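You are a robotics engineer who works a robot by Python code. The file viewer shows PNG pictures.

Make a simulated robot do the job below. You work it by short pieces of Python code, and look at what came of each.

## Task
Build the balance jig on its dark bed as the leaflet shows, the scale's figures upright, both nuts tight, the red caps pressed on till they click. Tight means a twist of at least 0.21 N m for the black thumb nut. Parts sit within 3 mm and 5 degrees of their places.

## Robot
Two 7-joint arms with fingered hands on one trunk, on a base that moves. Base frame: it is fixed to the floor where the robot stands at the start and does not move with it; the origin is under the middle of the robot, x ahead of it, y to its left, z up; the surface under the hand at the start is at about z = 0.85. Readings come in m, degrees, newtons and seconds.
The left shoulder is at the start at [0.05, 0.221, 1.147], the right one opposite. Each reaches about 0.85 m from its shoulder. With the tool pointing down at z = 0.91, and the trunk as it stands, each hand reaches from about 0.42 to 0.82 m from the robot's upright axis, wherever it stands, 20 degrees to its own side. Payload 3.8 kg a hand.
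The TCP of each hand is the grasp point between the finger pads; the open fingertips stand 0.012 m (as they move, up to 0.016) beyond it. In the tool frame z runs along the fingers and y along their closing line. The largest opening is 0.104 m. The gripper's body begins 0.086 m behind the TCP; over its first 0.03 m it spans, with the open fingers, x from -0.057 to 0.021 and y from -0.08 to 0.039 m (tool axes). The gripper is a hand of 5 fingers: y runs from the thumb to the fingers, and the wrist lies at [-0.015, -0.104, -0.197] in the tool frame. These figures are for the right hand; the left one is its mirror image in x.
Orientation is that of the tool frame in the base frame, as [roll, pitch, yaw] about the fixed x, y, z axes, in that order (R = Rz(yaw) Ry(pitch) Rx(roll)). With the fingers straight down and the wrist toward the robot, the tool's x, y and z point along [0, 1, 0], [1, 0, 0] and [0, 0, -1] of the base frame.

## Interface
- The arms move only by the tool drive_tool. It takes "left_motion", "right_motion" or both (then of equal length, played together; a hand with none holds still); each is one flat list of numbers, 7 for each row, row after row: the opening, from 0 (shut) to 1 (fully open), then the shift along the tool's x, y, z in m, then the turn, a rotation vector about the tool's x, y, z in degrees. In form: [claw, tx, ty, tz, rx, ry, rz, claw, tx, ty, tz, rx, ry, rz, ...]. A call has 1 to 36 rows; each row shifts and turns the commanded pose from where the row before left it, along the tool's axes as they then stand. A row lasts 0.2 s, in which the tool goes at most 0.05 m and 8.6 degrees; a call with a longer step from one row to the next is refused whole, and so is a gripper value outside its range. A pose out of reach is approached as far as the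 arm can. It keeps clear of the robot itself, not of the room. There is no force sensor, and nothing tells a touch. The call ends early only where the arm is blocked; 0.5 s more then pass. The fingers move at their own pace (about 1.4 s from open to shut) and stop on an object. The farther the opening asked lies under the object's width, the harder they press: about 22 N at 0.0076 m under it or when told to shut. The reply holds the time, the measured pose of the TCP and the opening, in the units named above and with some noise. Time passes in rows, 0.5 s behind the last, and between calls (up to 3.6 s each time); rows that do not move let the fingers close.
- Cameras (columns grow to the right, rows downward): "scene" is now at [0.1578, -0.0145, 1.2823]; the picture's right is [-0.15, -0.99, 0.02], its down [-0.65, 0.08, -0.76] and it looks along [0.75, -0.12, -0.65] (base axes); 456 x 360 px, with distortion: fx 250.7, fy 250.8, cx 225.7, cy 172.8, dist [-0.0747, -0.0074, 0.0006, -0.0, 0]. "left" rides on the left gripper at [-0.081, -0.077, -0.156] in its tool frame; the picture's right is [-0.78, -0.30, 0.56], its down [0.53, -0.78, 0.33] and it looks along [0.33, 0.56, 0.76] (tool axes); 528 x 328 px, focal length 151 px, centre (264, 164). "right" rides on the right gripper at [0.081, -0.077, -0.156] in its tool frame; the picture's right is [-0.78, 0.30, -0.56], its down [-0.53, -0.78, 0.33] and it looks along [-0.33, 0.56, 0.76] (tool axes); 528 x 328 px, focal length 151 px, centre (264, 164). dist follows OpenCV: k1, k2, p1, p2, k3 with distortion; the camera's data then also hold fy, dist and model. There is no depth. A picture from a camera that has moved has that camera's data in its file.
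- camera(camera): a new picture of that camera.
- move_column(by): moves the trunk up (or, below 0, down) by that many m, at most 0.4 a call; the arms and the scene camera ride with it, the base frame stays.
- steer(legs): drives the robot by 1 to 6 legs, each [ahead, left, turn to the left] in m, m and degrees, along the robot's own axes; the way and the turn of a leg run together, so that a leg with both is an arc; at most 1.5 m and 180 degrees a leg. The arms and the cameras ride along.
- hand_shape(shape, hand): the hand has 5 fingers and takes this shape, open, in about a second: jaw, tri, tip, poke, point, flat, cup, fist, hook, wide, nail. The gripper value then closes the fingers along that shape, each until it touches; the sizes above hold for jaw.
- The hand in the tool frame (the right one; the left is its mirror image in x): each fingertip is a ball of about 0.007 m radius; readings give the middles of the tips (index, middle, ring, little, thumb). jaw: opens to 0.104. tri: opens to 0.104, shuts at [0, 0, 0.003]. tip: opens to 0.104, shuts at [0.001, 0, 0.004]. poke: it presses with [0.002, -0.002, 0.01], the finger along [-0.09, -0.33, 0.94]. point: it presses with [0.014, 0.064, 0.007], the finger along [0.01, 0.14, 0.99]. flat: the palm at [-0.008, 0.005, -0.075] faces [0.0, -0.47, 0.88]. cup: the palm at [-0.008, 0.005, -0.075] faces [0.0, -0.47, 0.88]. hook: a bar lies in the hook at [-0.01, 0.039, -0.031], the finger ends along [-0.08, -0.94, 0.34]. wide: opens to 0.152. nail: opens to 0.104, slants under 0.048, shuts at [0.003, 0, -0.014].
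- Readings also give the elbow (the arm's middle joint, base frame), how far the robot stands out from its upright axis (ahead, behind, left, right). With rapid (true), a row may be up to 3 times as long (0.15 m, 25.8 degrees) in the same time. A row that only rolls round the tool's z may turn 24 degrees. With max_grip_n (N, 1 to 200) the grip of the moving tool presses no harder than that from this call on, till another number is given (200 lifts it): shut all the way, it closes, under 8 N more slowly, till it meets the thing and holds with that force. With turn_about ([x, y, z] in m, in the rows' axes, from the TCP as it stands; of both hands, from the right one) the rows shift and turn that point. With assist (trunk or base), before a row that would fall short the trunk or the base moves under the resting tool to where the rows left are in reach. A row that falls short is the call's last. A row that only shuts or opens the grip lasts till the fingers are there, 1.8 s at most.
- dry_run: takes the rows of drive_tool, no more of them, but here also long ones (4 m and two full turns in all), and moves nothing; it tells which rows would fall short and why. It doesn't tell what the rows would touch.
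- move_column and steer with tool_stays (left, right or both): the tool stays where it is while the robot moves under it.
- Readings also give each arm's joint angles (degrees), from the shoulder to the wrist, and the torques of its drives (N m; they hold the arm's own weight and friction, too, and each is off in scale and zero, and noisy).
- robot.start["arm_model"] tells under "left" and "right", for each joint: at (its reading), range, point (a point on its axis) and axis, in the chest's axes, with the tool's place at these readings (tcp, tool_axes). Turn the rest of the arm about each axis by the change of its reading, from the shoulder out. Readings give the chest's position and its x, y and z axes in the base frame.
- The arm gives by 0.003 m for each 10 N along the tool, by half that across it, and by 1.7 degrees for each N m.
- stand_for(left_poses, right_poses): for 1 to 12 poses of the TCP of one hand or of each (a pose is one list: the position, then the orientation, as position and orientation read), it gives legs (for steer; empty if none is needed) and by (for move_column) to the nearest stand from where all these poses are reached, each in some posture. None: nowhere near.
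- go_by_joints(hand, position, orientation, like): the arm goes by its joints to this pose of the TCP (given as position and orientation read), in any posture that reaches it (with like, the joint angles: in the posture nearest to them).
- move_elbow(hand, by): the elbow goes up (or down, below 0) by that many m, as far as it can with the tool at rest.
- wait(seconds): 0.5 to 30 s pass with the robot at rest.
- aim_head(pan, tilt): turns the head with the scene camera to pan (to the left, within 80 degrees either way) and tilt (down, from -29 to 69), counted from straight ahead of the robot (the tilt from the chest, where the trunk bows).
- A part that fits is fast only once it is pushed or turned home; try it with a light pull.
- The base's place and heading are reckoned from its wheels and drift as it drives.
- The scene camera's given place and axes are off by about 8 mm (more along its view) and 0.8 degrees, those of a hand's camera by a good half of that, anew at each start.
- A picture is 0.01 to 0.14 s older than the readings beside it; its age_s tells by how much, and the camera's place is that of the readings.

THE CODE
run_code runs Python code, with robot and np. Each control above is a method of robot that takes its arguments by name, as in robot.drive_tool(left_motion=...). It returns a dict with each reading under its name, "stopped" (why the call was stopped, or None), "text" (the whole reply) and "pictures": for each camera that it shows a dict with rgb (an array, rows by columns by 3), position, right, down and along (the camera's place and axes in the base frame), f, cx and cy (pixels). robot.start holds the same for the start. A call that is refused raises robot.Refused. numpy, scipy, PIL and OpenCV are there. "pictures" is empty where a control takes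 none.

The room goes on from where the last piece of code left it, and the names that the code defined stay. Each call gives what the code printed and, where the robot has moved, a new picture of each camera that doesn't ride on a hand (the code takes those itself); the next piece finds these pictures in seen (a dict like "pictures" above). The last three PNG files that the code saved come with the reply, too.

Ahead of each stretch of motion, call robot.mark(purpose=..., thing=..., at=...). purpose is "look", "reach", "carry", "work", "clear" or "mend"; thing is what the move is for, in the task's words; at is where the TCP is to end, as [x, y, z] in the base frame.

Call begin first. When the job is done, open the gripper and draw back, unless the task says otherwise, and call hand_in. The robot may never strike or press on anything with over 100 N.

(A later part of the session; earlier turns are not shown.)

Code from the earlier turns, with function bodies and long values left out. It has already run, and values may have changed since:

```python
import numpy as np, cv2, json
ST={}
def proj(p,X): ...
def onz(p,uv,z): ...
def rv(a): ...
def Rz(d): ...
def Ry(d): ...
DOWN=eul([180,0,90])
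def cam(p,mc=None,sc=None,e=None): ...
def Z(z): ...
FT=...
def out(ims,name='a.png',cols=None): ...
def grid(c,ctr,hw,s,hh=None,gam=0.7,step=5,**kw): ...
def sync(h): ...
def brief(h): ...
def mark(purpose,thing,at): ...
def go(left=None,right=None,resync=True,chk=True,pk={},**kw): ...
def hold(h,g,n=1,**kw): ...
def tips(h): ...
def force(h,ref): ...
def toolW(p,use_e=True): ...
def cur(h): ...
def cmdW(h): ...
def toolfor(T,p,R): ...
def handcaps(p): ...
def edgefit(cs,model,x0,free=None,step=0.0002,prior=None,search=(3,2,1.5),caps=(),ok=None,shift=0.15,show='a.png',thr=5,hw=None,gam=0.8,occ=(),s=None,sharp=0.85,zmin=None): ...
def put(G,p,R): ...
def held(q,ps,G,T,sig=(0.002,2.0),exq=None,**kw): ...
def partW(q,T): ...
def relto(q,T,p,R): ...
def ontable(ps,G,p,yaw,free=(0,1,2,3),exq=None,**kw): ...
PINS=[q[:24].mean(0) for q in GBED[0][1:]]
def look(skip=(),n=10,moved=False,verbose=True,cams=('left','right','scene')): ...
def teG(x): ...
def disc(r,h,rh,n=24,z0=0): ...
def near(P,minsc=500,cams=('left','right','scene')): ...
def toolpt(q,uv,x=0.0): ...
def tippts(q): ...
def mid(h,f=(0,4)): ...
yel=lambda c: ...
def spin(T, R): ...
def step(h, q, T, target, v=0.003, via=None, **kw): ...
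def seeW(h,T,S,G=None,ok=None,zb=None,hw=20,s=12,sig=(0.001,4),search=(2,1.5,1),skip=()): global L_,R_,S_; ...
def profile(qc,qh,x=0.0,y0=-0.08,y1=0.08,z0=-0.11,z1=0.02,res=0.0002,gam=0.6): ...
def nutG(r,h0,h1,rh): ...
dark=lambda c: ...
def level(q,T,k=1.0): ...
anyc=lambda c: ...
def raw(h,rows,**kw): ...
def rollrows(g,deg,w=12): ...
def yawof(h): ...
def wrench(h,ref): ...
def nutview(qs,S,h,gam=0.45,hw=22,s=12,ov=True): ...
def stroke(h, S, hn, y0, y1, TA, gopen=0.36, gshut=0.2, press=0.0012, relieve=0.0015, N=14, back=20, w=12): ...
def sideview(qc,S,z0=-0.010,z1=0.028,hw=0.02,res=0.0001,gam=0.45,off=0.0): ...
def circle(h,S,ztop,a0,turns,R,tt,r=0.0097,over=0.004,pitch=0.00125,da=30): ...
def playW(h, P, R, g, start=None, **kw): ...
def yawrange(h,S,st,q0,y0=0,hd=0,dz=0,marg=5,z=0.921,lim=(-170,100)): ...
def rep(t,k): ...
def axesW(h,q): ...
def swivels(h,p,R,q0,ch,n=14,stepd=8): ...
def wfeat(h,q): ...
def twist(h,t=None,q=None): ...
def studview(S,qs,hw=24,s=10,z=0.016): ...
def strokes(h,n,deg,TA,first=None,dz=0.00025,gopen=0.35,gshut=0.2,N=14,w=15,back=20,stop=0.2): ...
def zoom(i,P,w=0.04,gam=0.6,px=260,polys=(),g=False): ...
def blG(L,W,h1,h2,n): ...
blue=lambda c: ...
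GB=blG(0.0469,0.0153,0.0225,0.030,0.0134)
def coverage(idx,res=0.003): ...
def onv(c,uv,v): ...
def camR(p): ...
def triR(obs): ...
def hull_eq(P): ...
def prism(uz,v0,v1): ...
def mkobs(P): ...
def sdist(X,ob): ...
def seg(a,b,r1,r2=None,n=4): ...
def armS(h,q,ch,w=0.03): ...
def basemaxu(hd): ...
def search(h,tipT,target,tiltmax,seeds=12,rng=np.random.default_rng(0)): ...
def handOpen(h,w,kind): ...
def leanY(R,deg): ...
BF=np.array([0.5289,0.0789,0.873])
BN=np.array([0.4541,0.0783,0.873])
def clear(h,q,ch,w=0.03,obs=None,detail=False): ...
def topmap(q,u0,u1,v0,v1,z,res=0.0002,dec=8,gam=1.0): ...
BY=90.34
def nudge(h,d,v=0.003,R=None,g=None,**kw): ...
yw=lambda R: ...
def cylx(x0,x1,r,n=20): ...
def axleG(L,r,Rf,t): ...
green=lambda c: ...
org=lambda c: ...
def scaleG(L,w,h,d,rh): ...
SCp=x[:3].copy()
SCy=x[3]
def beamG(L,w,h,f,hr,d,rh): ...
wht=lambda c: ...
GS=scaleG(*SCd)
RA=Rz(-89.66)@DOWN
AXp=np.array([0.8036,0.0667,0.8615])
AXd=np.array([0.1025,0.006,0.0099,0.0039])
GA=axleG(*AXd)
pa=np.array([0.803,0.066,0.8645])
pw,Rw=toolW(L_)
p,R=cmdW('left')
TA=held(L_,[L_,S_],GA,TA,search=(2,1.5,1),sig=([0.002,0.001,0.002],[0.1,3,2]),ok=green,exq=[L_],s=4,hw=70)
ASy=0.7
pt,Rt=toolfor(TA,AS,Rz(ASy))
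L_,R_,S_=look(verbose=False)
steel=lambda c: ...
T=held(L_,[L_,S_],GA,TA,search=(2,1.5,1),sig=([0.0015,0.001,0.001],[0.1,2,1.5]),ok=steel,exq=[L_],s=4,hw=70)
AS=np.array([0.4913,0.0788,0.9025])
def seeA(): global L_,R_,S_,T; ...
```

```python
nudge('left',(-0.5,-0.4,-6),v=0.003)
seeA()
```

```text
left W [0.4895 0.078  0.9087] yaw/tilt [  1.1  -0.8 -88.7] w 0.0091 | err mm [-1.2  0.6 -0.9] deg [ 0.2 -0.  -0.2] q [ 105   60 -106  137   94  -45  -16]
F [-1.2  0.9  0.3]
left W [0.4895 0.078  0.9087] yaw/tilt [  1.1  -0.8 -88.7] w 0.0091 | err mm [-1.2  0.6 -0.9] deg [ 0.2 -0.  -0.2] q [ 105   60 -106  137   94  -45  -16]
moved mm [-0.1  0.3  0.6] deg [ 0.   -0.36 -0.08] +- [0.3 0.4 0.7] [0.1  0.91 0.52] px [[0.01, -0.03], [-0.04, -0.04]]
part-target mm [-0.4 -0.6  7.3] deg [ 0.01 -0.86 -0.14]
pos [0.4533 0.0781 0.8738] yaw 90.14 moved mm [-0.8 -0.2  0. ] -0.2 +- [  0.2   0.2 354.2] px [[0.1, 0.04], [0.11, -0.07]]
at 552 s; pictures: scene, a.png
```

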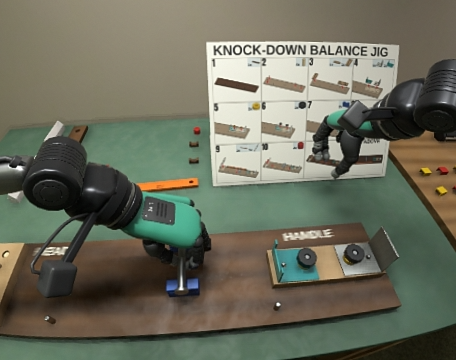

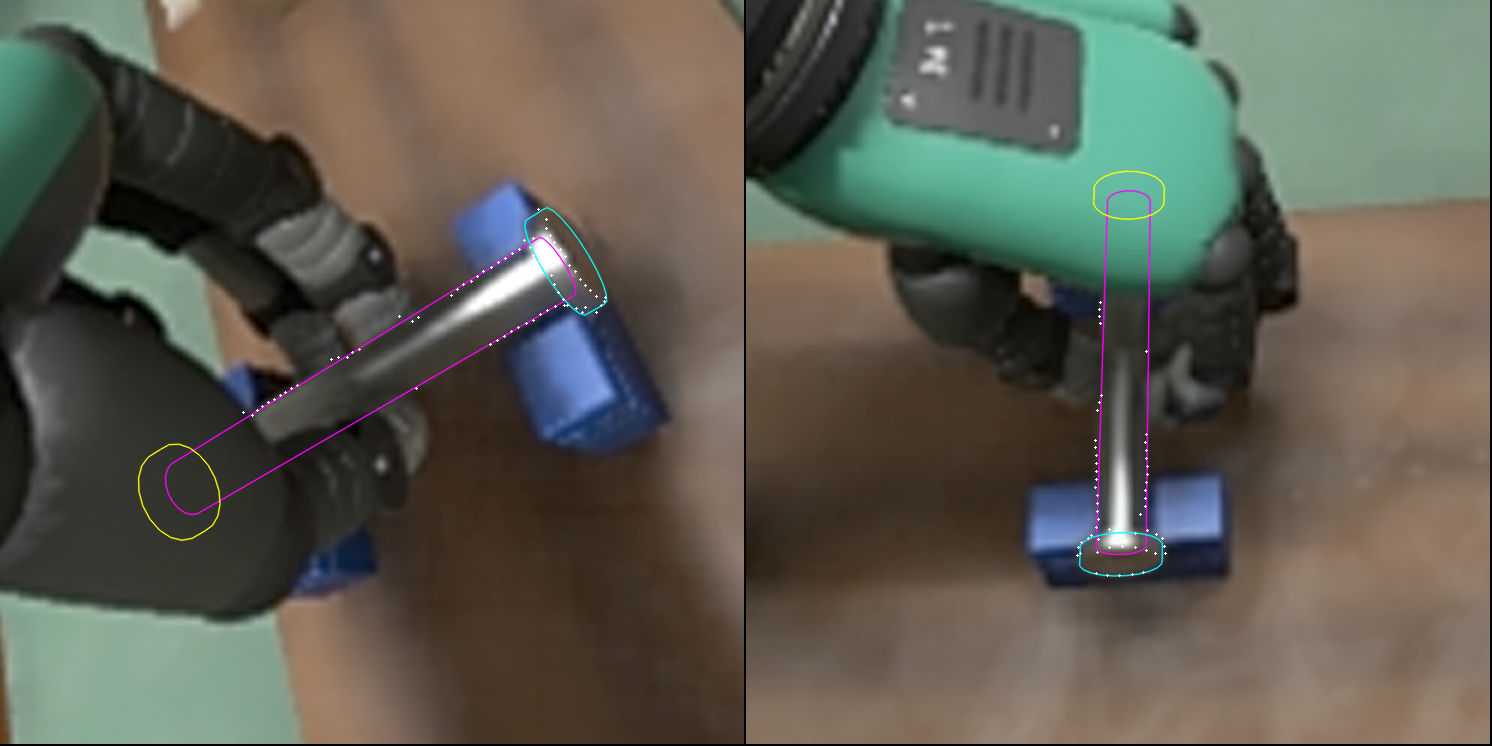

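```python
nudge('left',(0.3,0.5,-8),v=0.003,R=rv(np.radians([0,0.5,0])))
seeA()
```

```text
left W [0.489  0.0795 0.9008] yaw/tilt [  0.6  -0.4 -88.9] w 0.0074 | err mm [-1.6  1.5 -0.8] deg [ 0.1  0.  -0.2] q [ 104   60 -107  136   93  -44  -17]
F [0.8 0.1 0.5]
left W [0.489  0.0795 0.9008] yaw/tilt [  0.6  -0.4 -88.9] w 0.0074 | err mm [-1.6  1.5 -0.8] deg [ 0.1  0.  -0.2] q [ 104   60 -107  136   93  -44  -17]
moved mm [1.  0.3 0.1] deg [-0.    0.13 -0.84] +- [0.6 0.5 0.8] [0.1  1.33 0.82] px [[-0.01, 0.01], [-0.0, -0.0]]
part-target mm [ 0.7  1.4 -1.1] deg [ 0.02 -0.19 -0.97]
pos [0.4534 0.0786 0.8738] yaw 90.28 moved mm [-0.7  0.3  0. ] -0.06 +- [  0.2   0.2 327.3] px [[0.11, 0.14], [0.24, -0.03]]
at 553 s; pictures: scene, a.png
```

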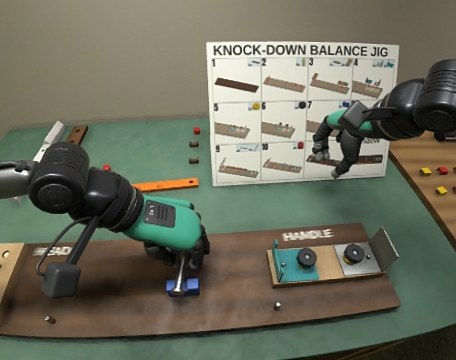

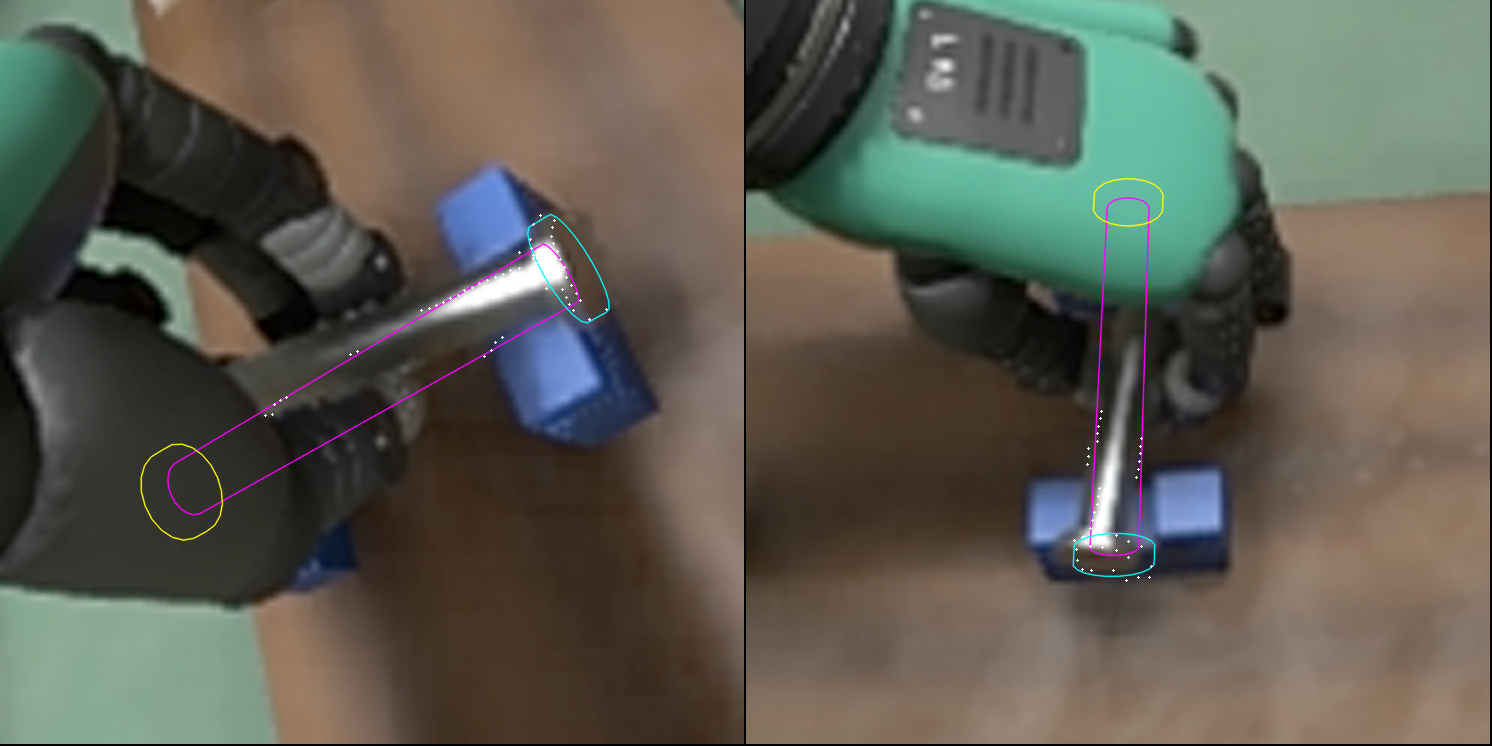

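```python
print(tips('left'))
out([zoom(L_,AS,w=0.075,px=400,gam=0.55),zoom(S_,AS,w=0.075,px=400,gam=0.55)],'b.png')
best=[]
for y0,t0,z0 in ((-4,-3,0.006),(-4,-6,0.006),(-6,0,0.006)):
    x,sd=edgefit([cam(L_),cam(S_)],lambda x:put(GA,x[:3],Rz(x[3])@Ry(x[4])),np.r_[AS+[0,0.0,z0],y0,t0],step=[2e-4]*3+[.15]*2,search=(4,3,2,1.5),ok=steel,caps=handcaps(L_),hw=62,s=6)
    print(((x[:3]-AS)*1e3).round(1),x[3:].round(1),sd.round(4))
```

```text
[[-0.0082  0.0073  0.0025]
 [ 0.009   0.0062  0.0017]
 [ 0.0256 -0.0063 -0.058 ]
 [ 0.0364 -0.0083 -0.0638]
 [ 0.0005 -0.004  -0.0007]]
[ 3.8 -4.1  5. ] [ -6.  -17.2] [0.0003 0.0004 0.001  0.5835 1.0642]
[ 3.8 -4.1  5. ] [ -6.  -17.1] [0.0003 0.0004 0.001  0.5865 1.0677]
[-0.2  1.7 19. ] [ -7.5 -17.5] [0.0003 0.0003 0.0008 0.5431 1.0456]
at 553 s; pictures: b.png, a.png
```

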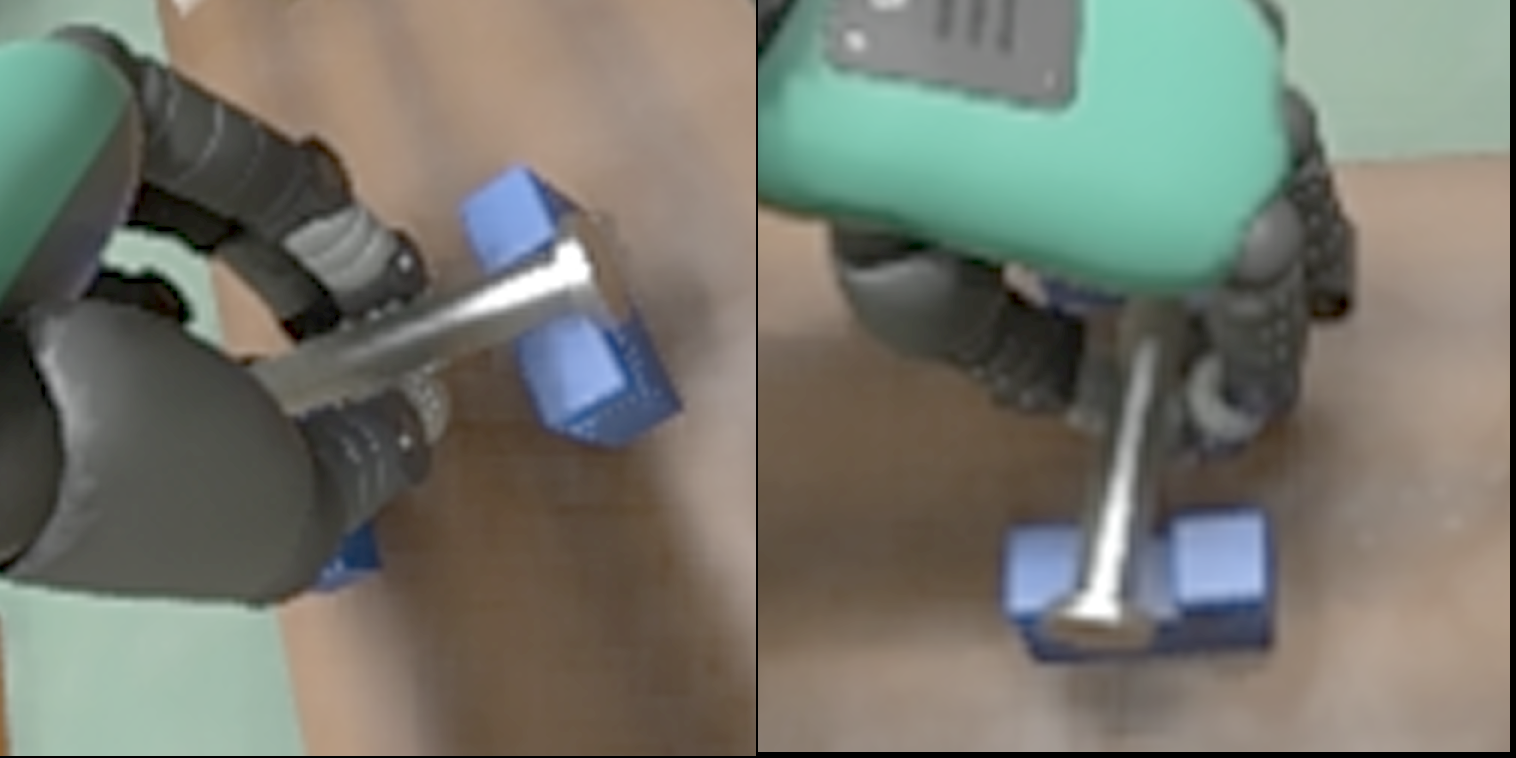

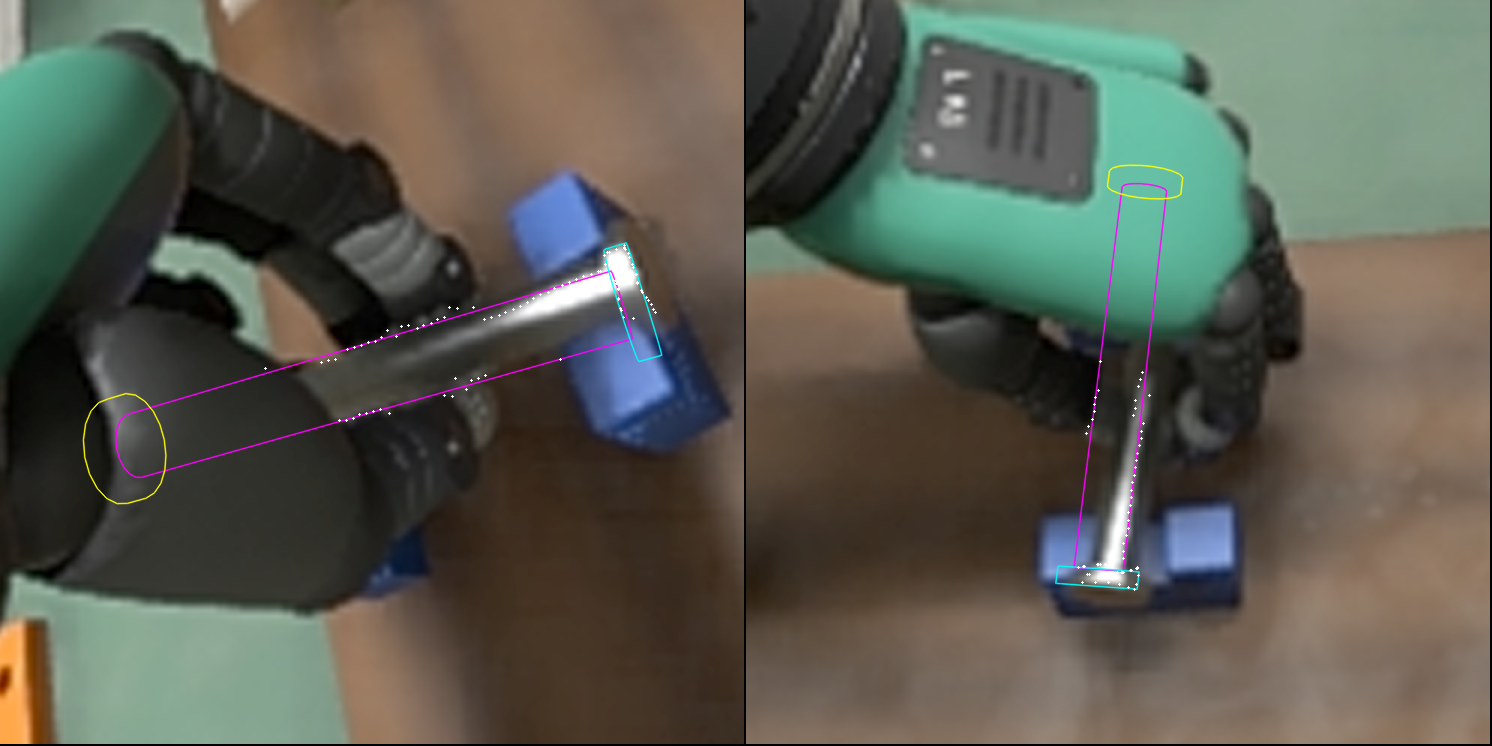

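```python
cL,cS=cam(L_),cam(S_)
uL=proj(cL,(AS+[-0.02,0,0.006])[None])[0];uS=proj(cS,(AS+[-0.015,0,0.006])[None])[0]
out([grid(cL,uL,52,8,hh=40,gam=0.5),grid(cS,uS,32,10,hh=40,gam=0.45)],'a.png')
```

```text
at 553 s; pictures: a.png
```

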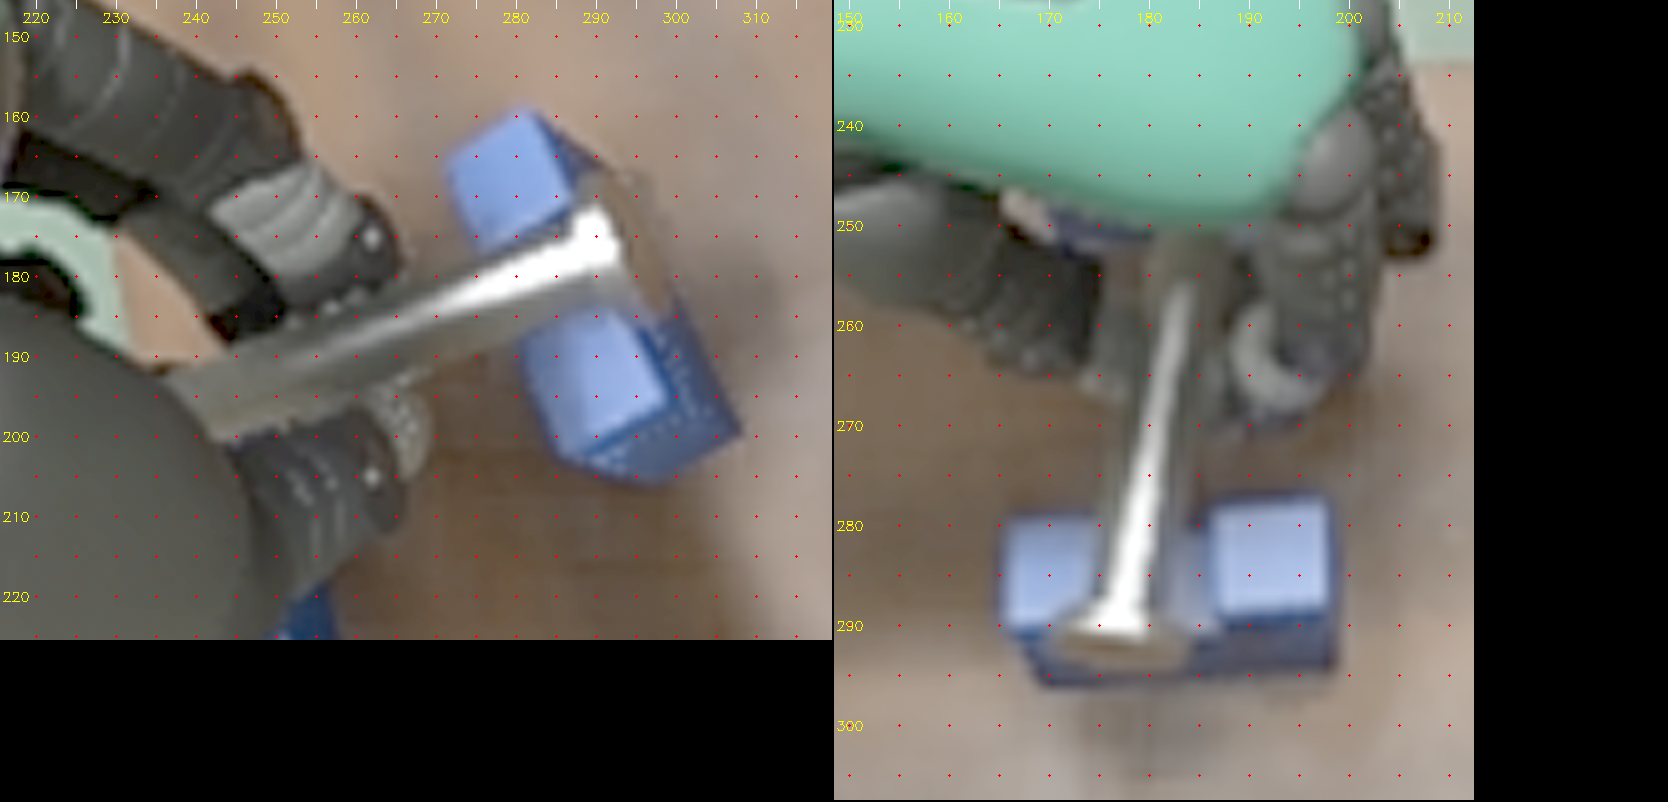

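```python
def rayd(c,uv): 
    P=onz(c,uv,0.85) if True else None
    d=np.array(P).ravel()[:3]-c['position'];return d/np.linalg.norm(d)
def line3(c1,a1,b1,c2,a2,b2,us):
    n1=np.cross(rayd(c1,a1),rayd(c1,b1));n2=np.cross(rayd(c2,a2),rayd(c2,b2))
    return np.array([np.linalg.solve(np.array([n1,n2,[1,0,0]]),[n1@c1['position'],n2@c2['position'],u]) for u in us])
X=line3(cL,(238,195.3),(285,179.3),cS,(184,255),(177.7,286),[0.4534,0.4913,0.5292]);print(X,((X-AS)*1e3).round(1))
A_=np.zeros((3,3));b_=np.zeros(3)
for c,uv in((cL,(294.3,176.8)),(cS,(177.3,291))):
    d=rayd(c,uv);M=np.eye(3)-np.outer(d,d);A_+=M;b_+=M@c['position']
print(np.linalg.solve(A_,b_))
```

```text
[[0.4534 0.0819 0.9096]
 [0.4913 0.075  0.9125]
 [0.5292 0.0682 0.9155]] [[-37.9   3.1   7.1]
 [  0.   -3.8  10. ]
 [ 37.9 -10.6  13. ]]
[0.4418 0.0836 0.9059]
at 553 s; pictures: none, as the robot has not moved
```

```python
mark('mend','axle',cur('left')[0]+[0,0.003,0])
nudge('left',(0.2,2.2,0.5),v=0.003,R=Rz(6))
L_,R_,S_=look(verbose=False)
def showA():
    global cL,cS
    cL,cS=cam(L_),cam(S_);print(tips('left'))
    uL=proj(cL,(AS+[-0.015,0,0.006])[None])[0];uS=proj(cS,(AS+[-0.015,0,0.006])[None])[0]
    ln=[np.array([AS+[-0.05,0,z],AS+[0.05,0,z]]) for z in(0,0.008)]
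    out([grid(cL,uL,52,8,hh=40,gam=0.5,lines=ln),grid(cS,uS,32,10,hh=40,gam=0.45,lines=ln)],'a.png')
showA()
```

```text
left W [0.4908 0.0805 0.9007] yaw/tilt [  0.2  -0.5 -82.8] w 0.0037 | err mm [-0.2 -0.  -0.9] deg [-0.3  0.2 -0.2] q [ 106   61 -109  138   88  -42   -8]
F [0.  0.1 1. ]
left W [0.4908 0.0805 0.9007] yaw/tilt [  0.2  -0.5 -82.8] w 0.0037 | err mm [-0.2 -0.  -0.9] deg [-0.3  0.2 -0.2] q [ 106   61 -109  138   88  -42   -8]
[[-0.0082  0.0073  0.0025]
 [ 0.0085  0.006   0.003 ]
 [ 0.0248 -0.0059 -0.0642]
 [ 0.0358 -0.0071 -0.0686]
 [ 0.     -0.0037  0.0014]]
at 554 s; pictures: scene, a.png
```

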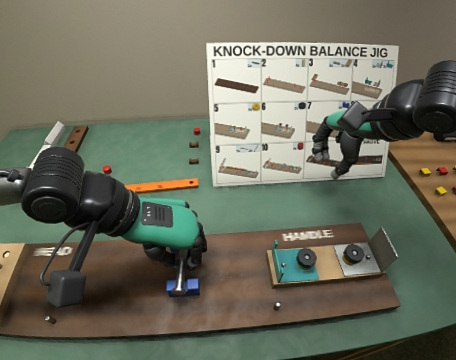

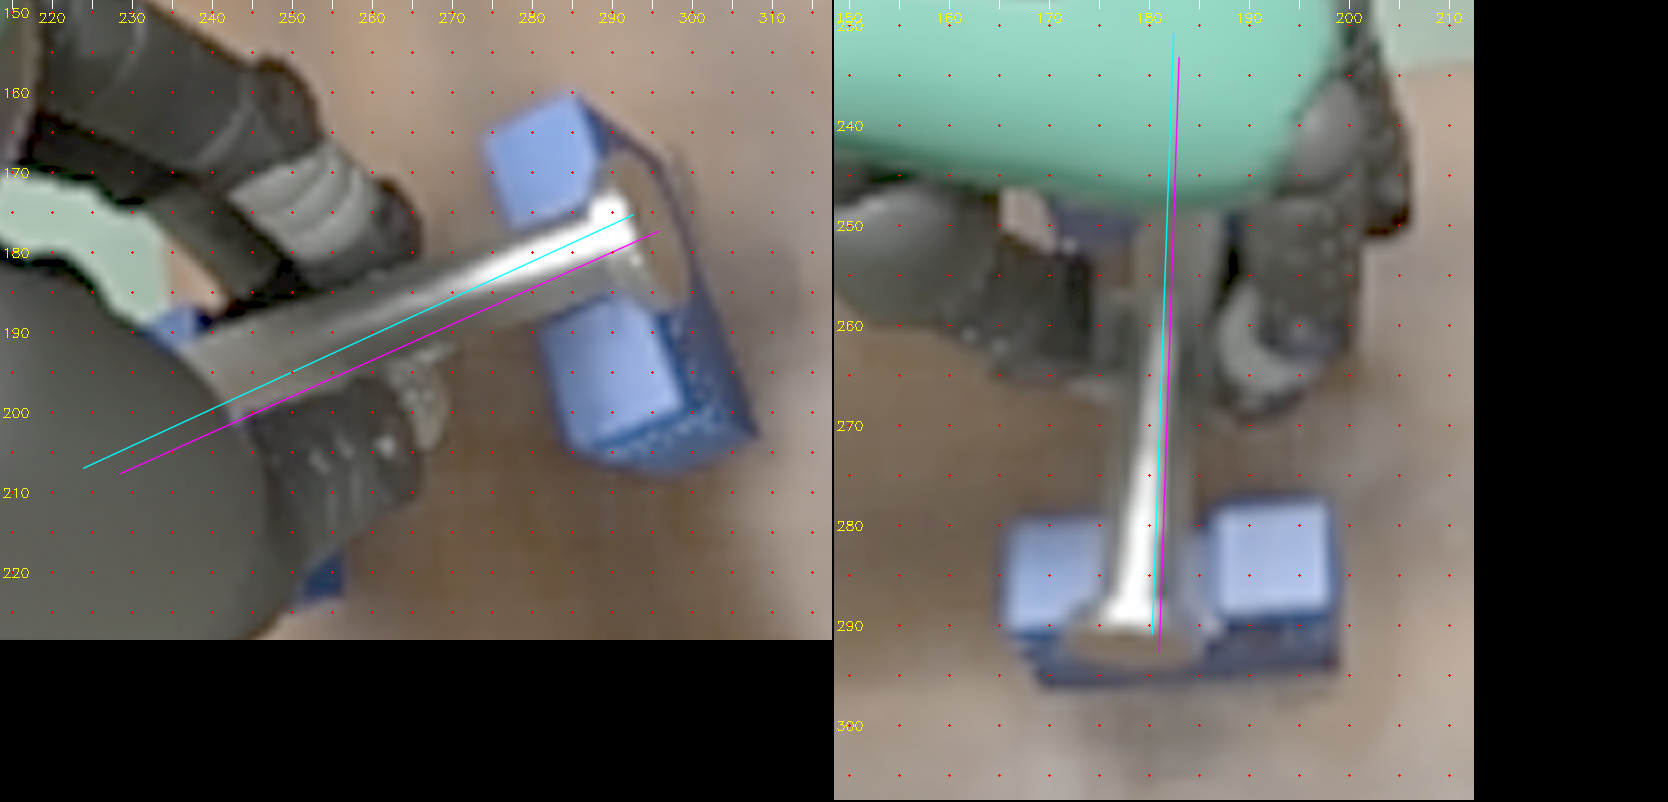

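```python
X=line3(cL,(238,195.5),(285,180.8),cS,(182.8,252),(179,285),[0.4534,0.4913,0.5292]);print(((X-AS)*1e3).round(1))
def tri2(*obs):
    A_=np.zeros((3,3));b_=np.zeros(3)
    for c,uv in obs:
        d=rayd(c,uv);M=np.eye(3)-np.outer(d,d);A_+=M;b_+=M@c['position']
    return np.linalg.solve(A_,b_)
print(tri2((cL,(294.3,178.3)),(cS,(178.3,291.3))))
d=X[2]-X[0];y0=np.degrees(np.arctan2(d[1],d[0]));t0=-np.degrees(np.arctan2(d[2],d[0]))
notblue=lambda c:np.ones(len(c),bool)
x,sd=edgefit([cL,cS],lambda x:put(GA,x[:3],Rz(x[3])@Ry(x[4])),np.r_[X[1],y0,t0],step=[2e-4]*3+[.15]*2,search=(1.5,1,1),caps=handcaps(L_),hw=55,s=7,gam=0.5)
print(((x[:3]-AS)*1e3).round(1),x[3:].round(1),sd.round(4))
```

```text
[[-37.9   1.9   8.6]
 [  0.   -1.6  11.8]
 [ 37.9  -5.1  14.9]]
[0.4412 0.0819 0.9093]
[-1.  -1.2  9.9] [-4.5 -1.9] [0.0003 0.0003 0.0008 0.3544 0.7117]
at 554 s; pictures: a.png
```

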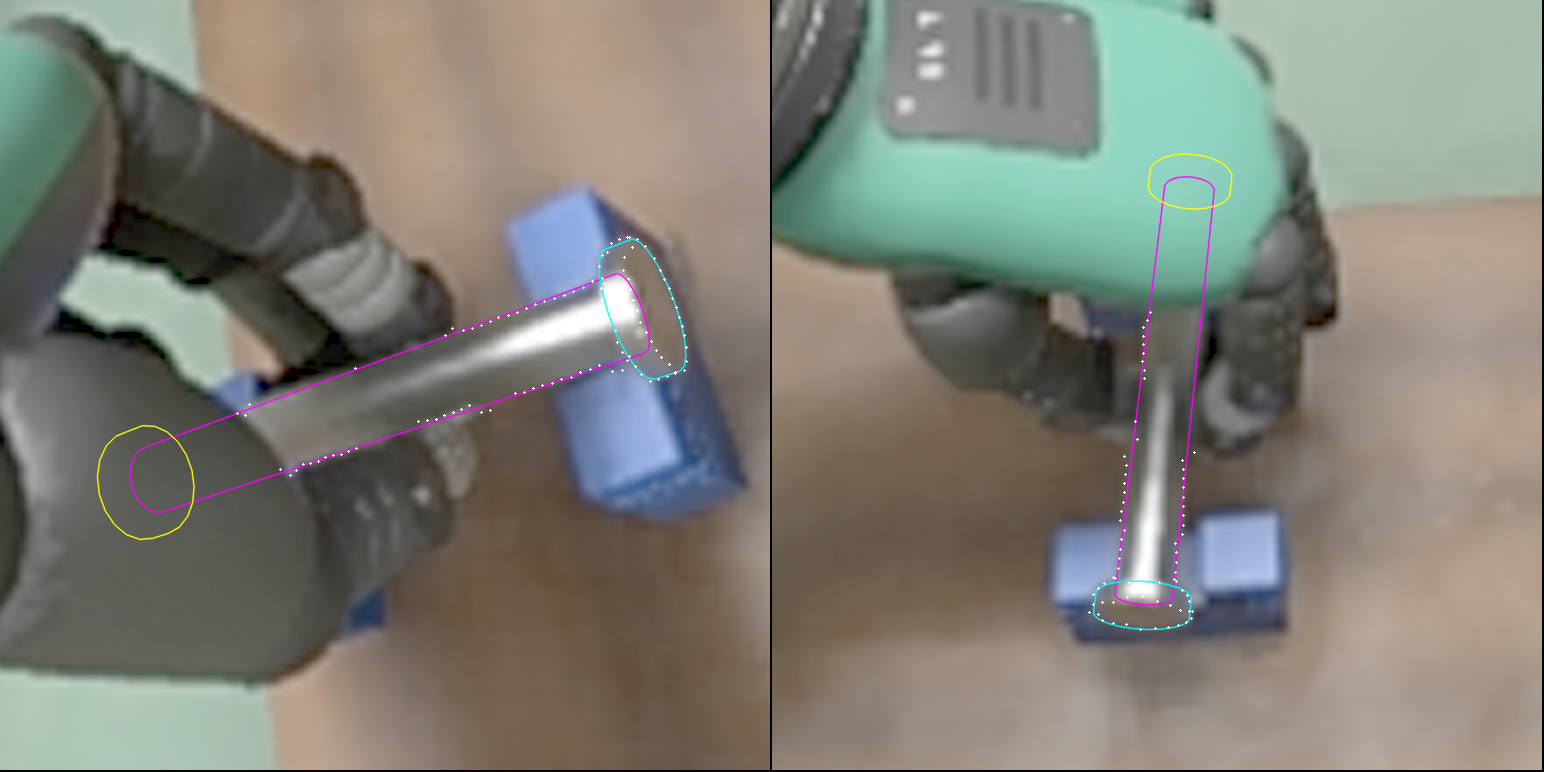

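```python
pw,Rw=toolW(L_);T=(Rw.T@(x[:3]-pw),Rw.T@Rz(x[3])@Ry(x[4]));print(T[0])
nudge('left',(0.7,1.2,-0.5),v=0.003,R=rv(np.radians([0,2,0]))@Rz(5.2))
def seeA():
    global L_,R_,S_,T
    L_,R_,S_=look(verbose=False)
    T=held(L_,[L_,S_],GA,T,search=(1.5,1,1),sig=([0.002,0.002,0.002],[0.1,3,3]),exq=[L_],s=7,hw=55,gam=0.5);relto(L_,T,AS,Rz(ASy));print(tips('left')[[0,1,4]])
seeA()
```

```text
[ 0.0002  0.003  -0.0113]
left W [0.4915 0.0824 0.9012] yaw/tilt [ -0.9   1.  -77.6] w 0.003 | err mm [ 0.7  0.7 -0.3] deg [-0.3 -0.3 -0.2] q [ 105   61 -109  139   84  -42    0]
F [ 0.1 -4.8 -4.9]
left W [0.4915 0.0824 0.9012] yaw/tilt [ -0.9   1.  -77.6] w 0.003 | err mm [ 0.7  0.7 -0.3] deg [-0.3 -0.3 -0.2] q [ 105   61 -109  139   84  -42    0]
moved mm [-0.2  1.7 -3.3] deg [ 0.   -0.84  1.23] +- [0.3 0.3 0.7] [0.1  0.68 0.3 ] px [[0.04, 0.05], [0.07, -0.03]]
part-target mm [1.2 2.6 5.9] deg [ 0.14 -1.08  1.24]
[[-0.0083  0.0073  0.0032]
 [ 0.0089  0.0083  0.0041]
 [-0.0002 -0.0093  0.0029]]
at 555 s; pictures: scene, a.png
```

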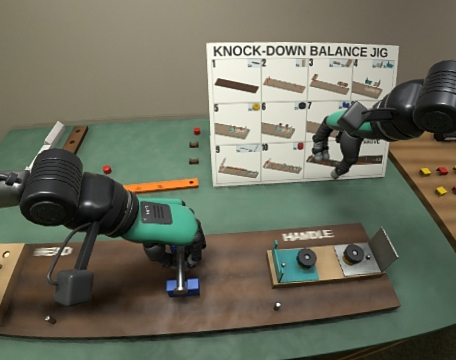

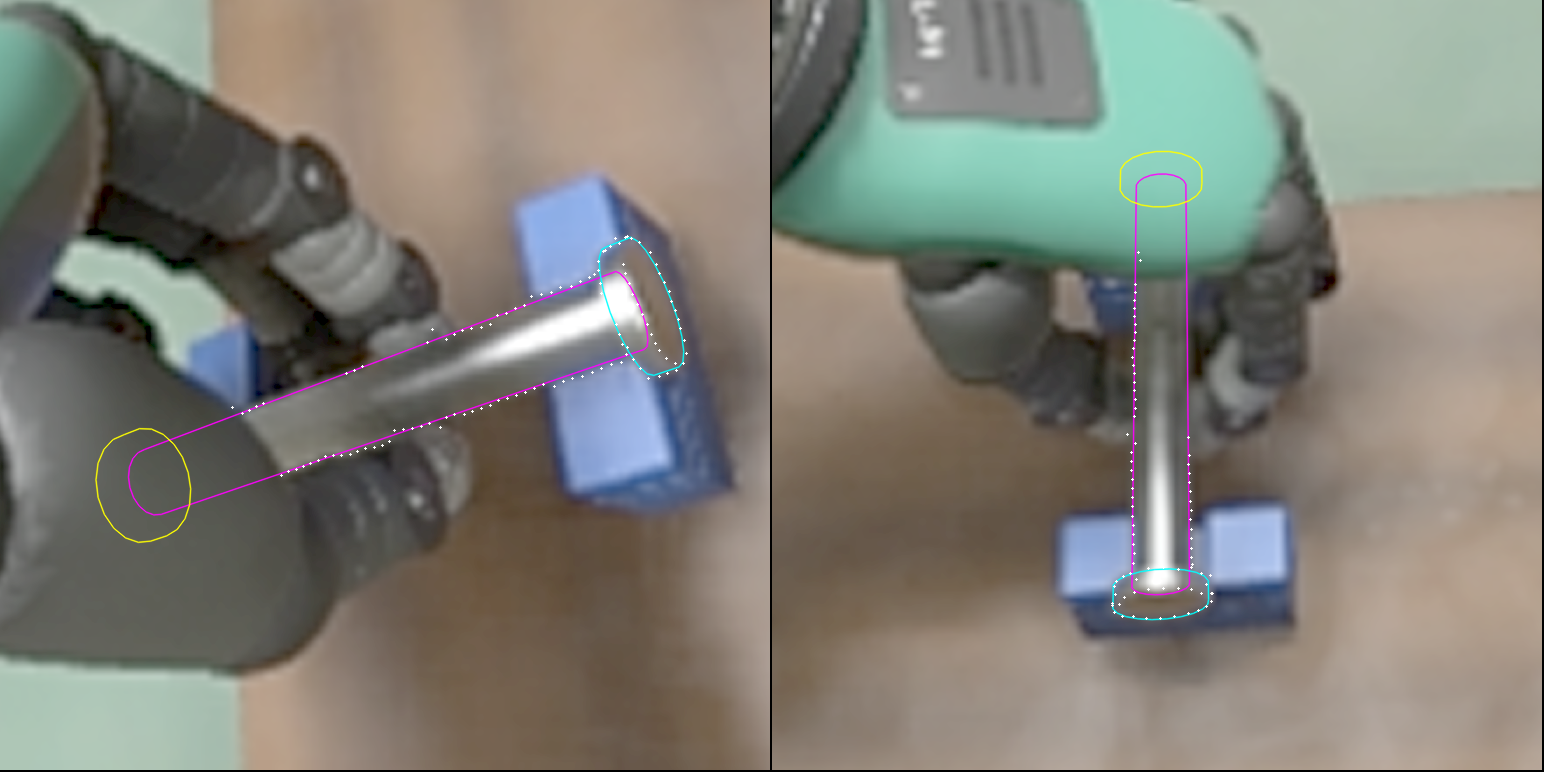

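```python
p,R=cmdW('left');ref=dict(ST)
go(left=[(p+np.array([-0.0008,-0.0026,-0.0005]),Rz(-1)@R),(p+np.array([-0.0008,-0.0026,-0.0065]),Rz(-1)@R)],resync=False,chk=False,pk=dict(v=0.002,blend=0.001));print(force('left',ref)[0].round(1))
seeA()
```

```text
left W [0.4891 0.0802 0.893 ] yaw/tilt [ -1.    1.4 -78.8] w 0.0 | err mm [-1.   1.  -1.3] deg [-0.2  0.1 -0.4] q [ 104   60 -110  138   84  -42   -2]
[-0.3  3.9  2.2]
moved mm [-0.3  0.7  0.4] deg [ 0.   -0.49  0.43] +- [0.3 0.4 0.9] [0.1 0.8 0.4] px [[0.02, -0.01], [-0.01, -0.03]]
part-target mm [-0.6  0.7 -0.5] deg [ 0.17 -1.39  0.42]
[[-0.0085  0.0077  0.0036]
 [ 0.0089  0.0083  0.0041]
 [-0.0002 -0.0093  0.0029]]
at 556 s; pictures: scene, a.png
```

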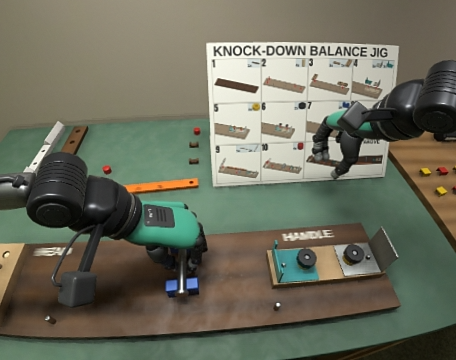

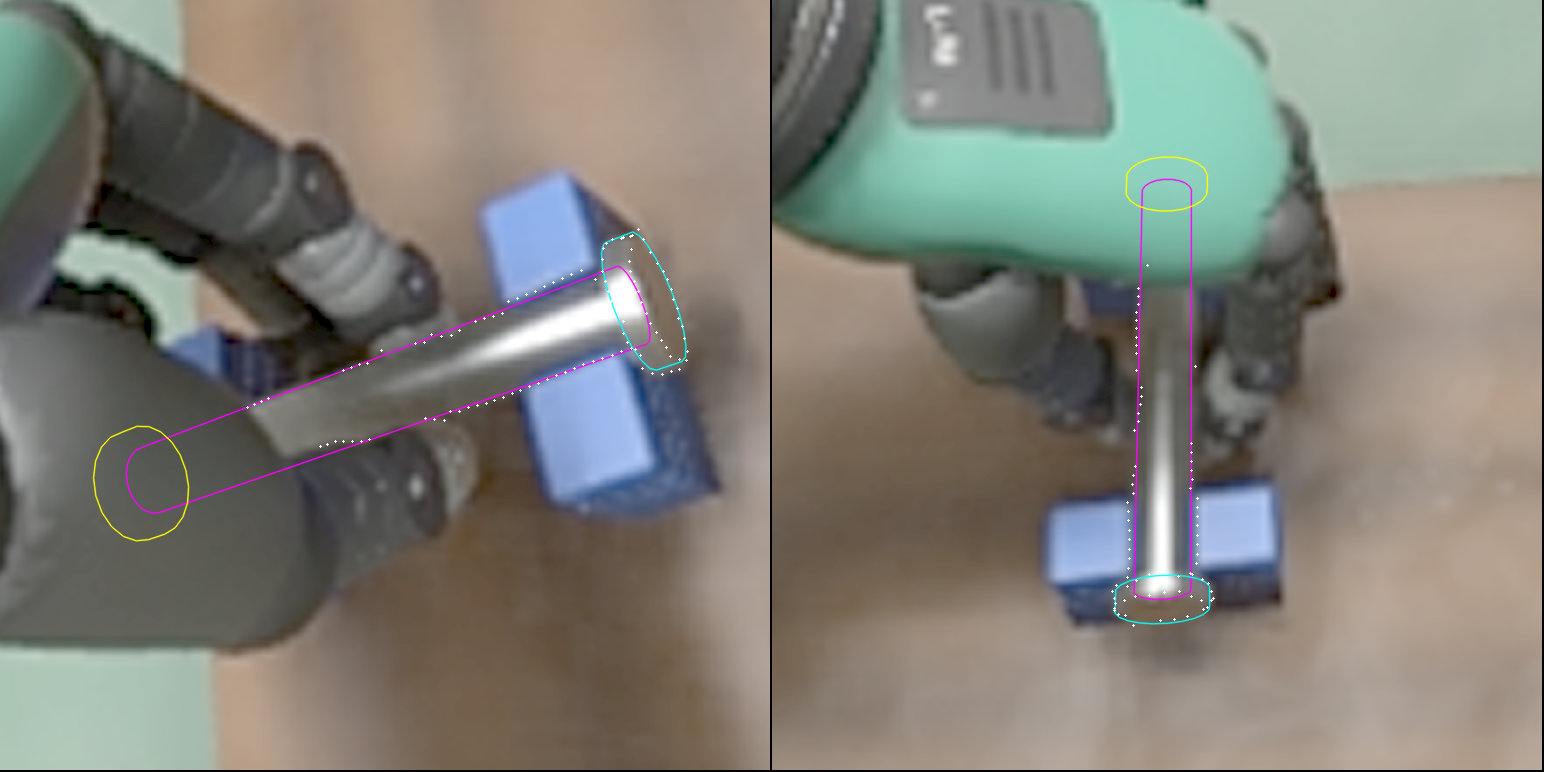

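```python
p,R=cur('left')
ps_=SCp+Rz(SCy)@[0.018,0,0];ps_[2]=0.862;RS=Rz(SCy-90)@DOWN
mark('clear','axle',p+Z(0.06))
sync('left');hold('left',0.33,3)
go(left=[(p+Z(0.05),R,0.33)],pk=dict(v=0.015))
L_,R_,S_=look(verbose=False)
x,sd=edgefit([cam(L_),cam(S_)],lambda x:put(GA,x[:3],Rz(x[3])@Ry(x[4])),np.r_[AS,0.7,0],step=[2e-4]*3+[.15]*2,search=(1.5,1,1),caps=handcaps(L_),hw=55,s=7,gam=0.5)
print(((x[:3]-AS)*1e3).round(1),x[3:].round(1),sd.round(4))
for B in (BN,BF): ontable([L_,S_],GB,B+Z(0.0008),BY,free=(0,1,3),ok=blue,search=(2,1.5),show=None)
```

```text
left W [0.4902 0.0801 0.8939] yaw/tilt [ -0.9   1.2 -78.8] w 0.0312 | err mm [0.1 0.1 0.2] deg [-0. -0.  0.] q [ 104   60 -110  138   84  -42   -2]
left W [0.4886 0.0795 0.9437] yaw/tilt [ -0.9   1.1 -78.8] w 0.0312 | err mm [-1.6 -0.4  0.1] deg [-0.  -0.1  0. ] q [ 109   62 -103  140   93  -47   -2]
[ 0.3 -0.2 -2.8] [ 0.8 -0.7] [0.0004 0.0002 0.0008 0.2378 0.5482]
pos [0.4541 0.079  0.8738] yaw 92.36 moved mm [0.  0.7 0. ] 2.02 +- [  0.2   0.2 399. ] px [[0.08, 0.05], [0.07, -0.06]]
pos [0.5283 0.0793 0.8738] yaw 90.26 moved mm [-0.6  0.4  0. ] -0.08 +- [  0.3   0.3 900.7] px [[0.02, 0.02], [0.02, -0.01]]
at 560 s; pictures: scene, a.png
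```

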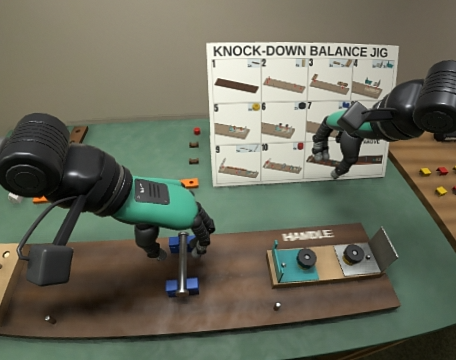

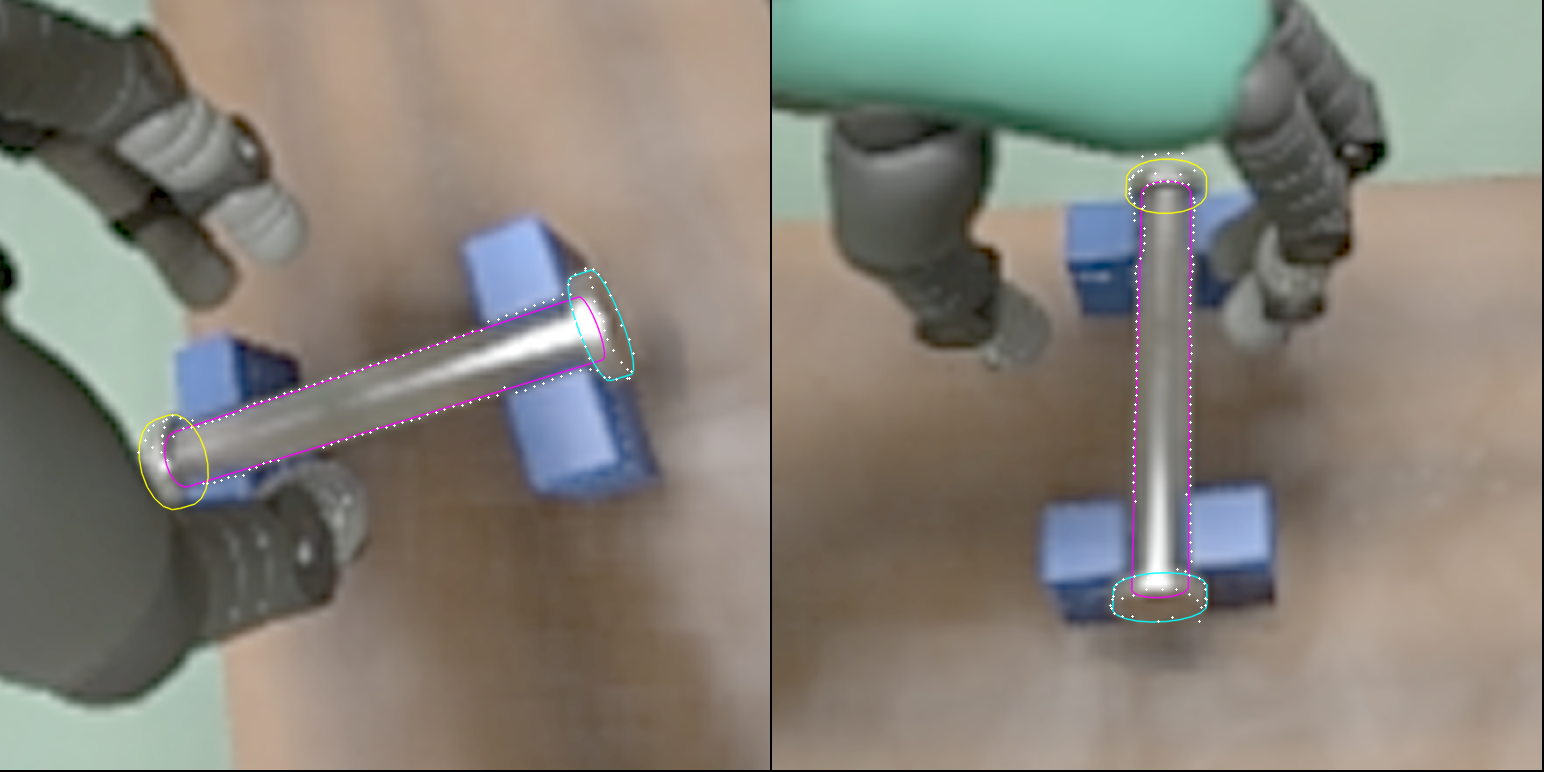

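```python
mark('reach','scale',ps_)
go(left=[([0.56,0.16,0.955],Rz(-45)@DOWN,0.34),(ps_+np.array([-0.01,-0.005,0.05]),RS,0.35),(ps_+Z(0.022),RS,0.35)],pk=dict(v=0.035,blend=0.03))
for k in('barL','barR'): FT[k][1]='gone'
L_,R_,S_=look(verbose=False)
p_,y_=ontable([L_,S_],GS,SCp,SCy,ok=org,search=(2,1.5,1),free=(0,1,3));print(tips('left'));brief('left')
```

```text
left W [0.6885 0.2599 0.8829] yaw/tilt [0.3 0.3 3.4] w 0.0334 | err mm [ 2.1  1.1 -1.1] deg [ 0.3  0.3 -0.2] q [ 105   66 -110  120   51  -61   70]
pos [0.6868 0.2411 0.8515] yaw 93.65 moved mm [-0.7  0.3  0. ] 0.08 +- [ 0.2  0.1 31.7] px [[-0.0, 0.02], [0.1, -0.07]]
[[-0.0088  0.0247  0.0042]
 [ 0.0074  0.0256  0.0038]
 [ 0.025  -0.0067 -0.056 ]
 [ 0.0356 -0.0079 -0.0616]
 [ 0.0003 -0.0265  0.0029]]
left W [0.6879 0.2602 0.8828] yaw/tilt [0.3 0.3 3.4] w 0.0334 | err mm [ 2.1  1.1 -1.1] deg [ 0.3  0.3 -0.2] q [ 105   66 -110  120   51  -61   70]
at 563 s; pictures: scene, a.png
```

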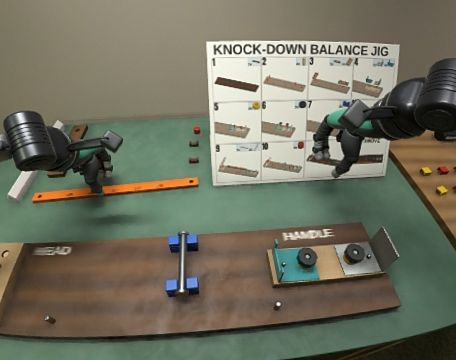

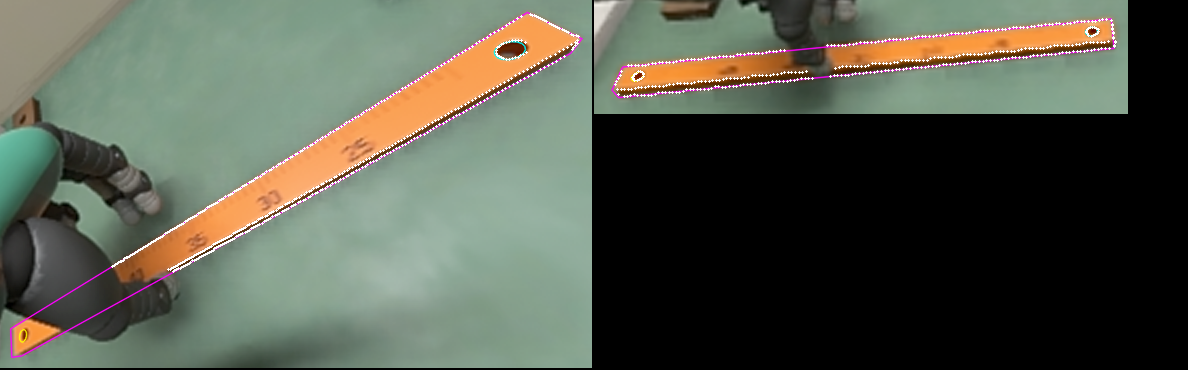

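```python
SCp,SCy=p_,y_
ps_=SCp+Rz(SCy)@[0.018,0,0]+[0.0006,0,0];ps_[2]=0.8617;RS=Rz(SCy-90)@DOWN
ref=dict(ST)
go(left=[(ps_+Z(0.008),RS,0.33),(ps_,RS,0.32)],pk=dict(v=0.008,blend=0.002));print(force('left',ref)[0].round(1))
hold('left',0.14,2,max_grip_n=16);print(tips('left'))
L_,R_,S_=look(verbose=False)
p_,y_=ontable([L_,S_],GS,SCp,SCy,ok=org,search=(2,1.5,1),free=(0,1,3),show=None)
pw,Rw=toolW(L_);TS=(Rw.T@(p_-pw),Rw.T@Rz(y_));print(pw,TS[0])
SS=(PINS[0]+PINS[1])/2;SS[2]=0.873;SSy=np.degrees(np.arctan2(*(PINS[0]-PINS[1])[1::-1]));print(SS,SSy)
mark('carry','scale',toolfor(TS,SS,Rz(SSy))[0])
p,R=cmdW('left');go(left=[(p+Z(0.02),R)],resync=False,pk=dict(v=0.008))
L_,R_,S_=look(verbose=False)
TS=held(L_,[L_,S_],GS,TS,search=(3,2,1.5,1),sig=(0.002,3),ok=org,exq=[L_]);print(TS[0],partW(L_,TS));print(tips('left'))
```

```text
left W [0.6861 0.2575 0.8628] yaw/tilt [-0.  -0.1  3.8] w 0.0316 | err mm [-0.2 -1.6  1.1] deg [-0.  -0.1  0.1] q [ 102   65 -111  119   47  -59   74]
[-0.7  0.3  1.1]
left W [0.6863 0.2576 0.8626] yaw/tilt [-0.  -0.2  3.8] w 0.0191 | err mm [ 0.  -1.5  0.9] deg [-0.  -0.2  0.2] q [ 102   65 -111  119   46  -59   74]
[[-0.0088  0.0161  0.0038]
 [ 0.0084  0.0162  0.0026]
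 [ 0.0253 -0.0074 -0.0626]
 [ 0.0362 -0.0065 -0.0669]
 [ 0.     -0.0162  0.002 ]]
pos [0.6887 0.2418 0.8515] yaw 92.74 moved mm [1.9 0.6 0. ] -0.91 +- [ 0.2  0.1 41.1] px [[-0.11, -0.19], [0.09, 0.63]]
[0.6858 0.2587 0.8622] [-0.0171  0.0017  0.0107]
[0.4159 0.1078 0.873 ] 90.35316809622421
left W [0.6847 0.2602 0.8822] yaw/tilt [-0.1  0.   4. ] w 0.0174 | err mm [-1.1  0.1  0.9] deg [-0.2 -0.1  0.2] q [ 105   66 -110  120   49  -60   72]
moved mm [ 1.1 -0.6 -4.3] deg [ 3.78 -2.35  0.23] +- [0.3 0.4 0.6] [0.15 0.68 0.1 ] px [[-0.05, -0.11], [0.0, 0.23]]
[-0.0177  0.0027  0.015 ] (array([0.6889, 0.2423, 0.8675]), array([[-0.0525, -0.9978, -0.0412],
       [ 0.9968, -0.0499, -0.0622],
       [ 0.0601, -0.0444,  0.9972]]))
[[-0.0088  0.0161  0.0038]
 [ 0.0084  0.0162  0.0026]
 [ 0.0251 -0.0038 -0.0652]
 [ 0.0374 -0.006  -0.0699]
 [ 0.0006 -0.0161  0.0033]]
at 567 s; pictures: scene, a.png
```

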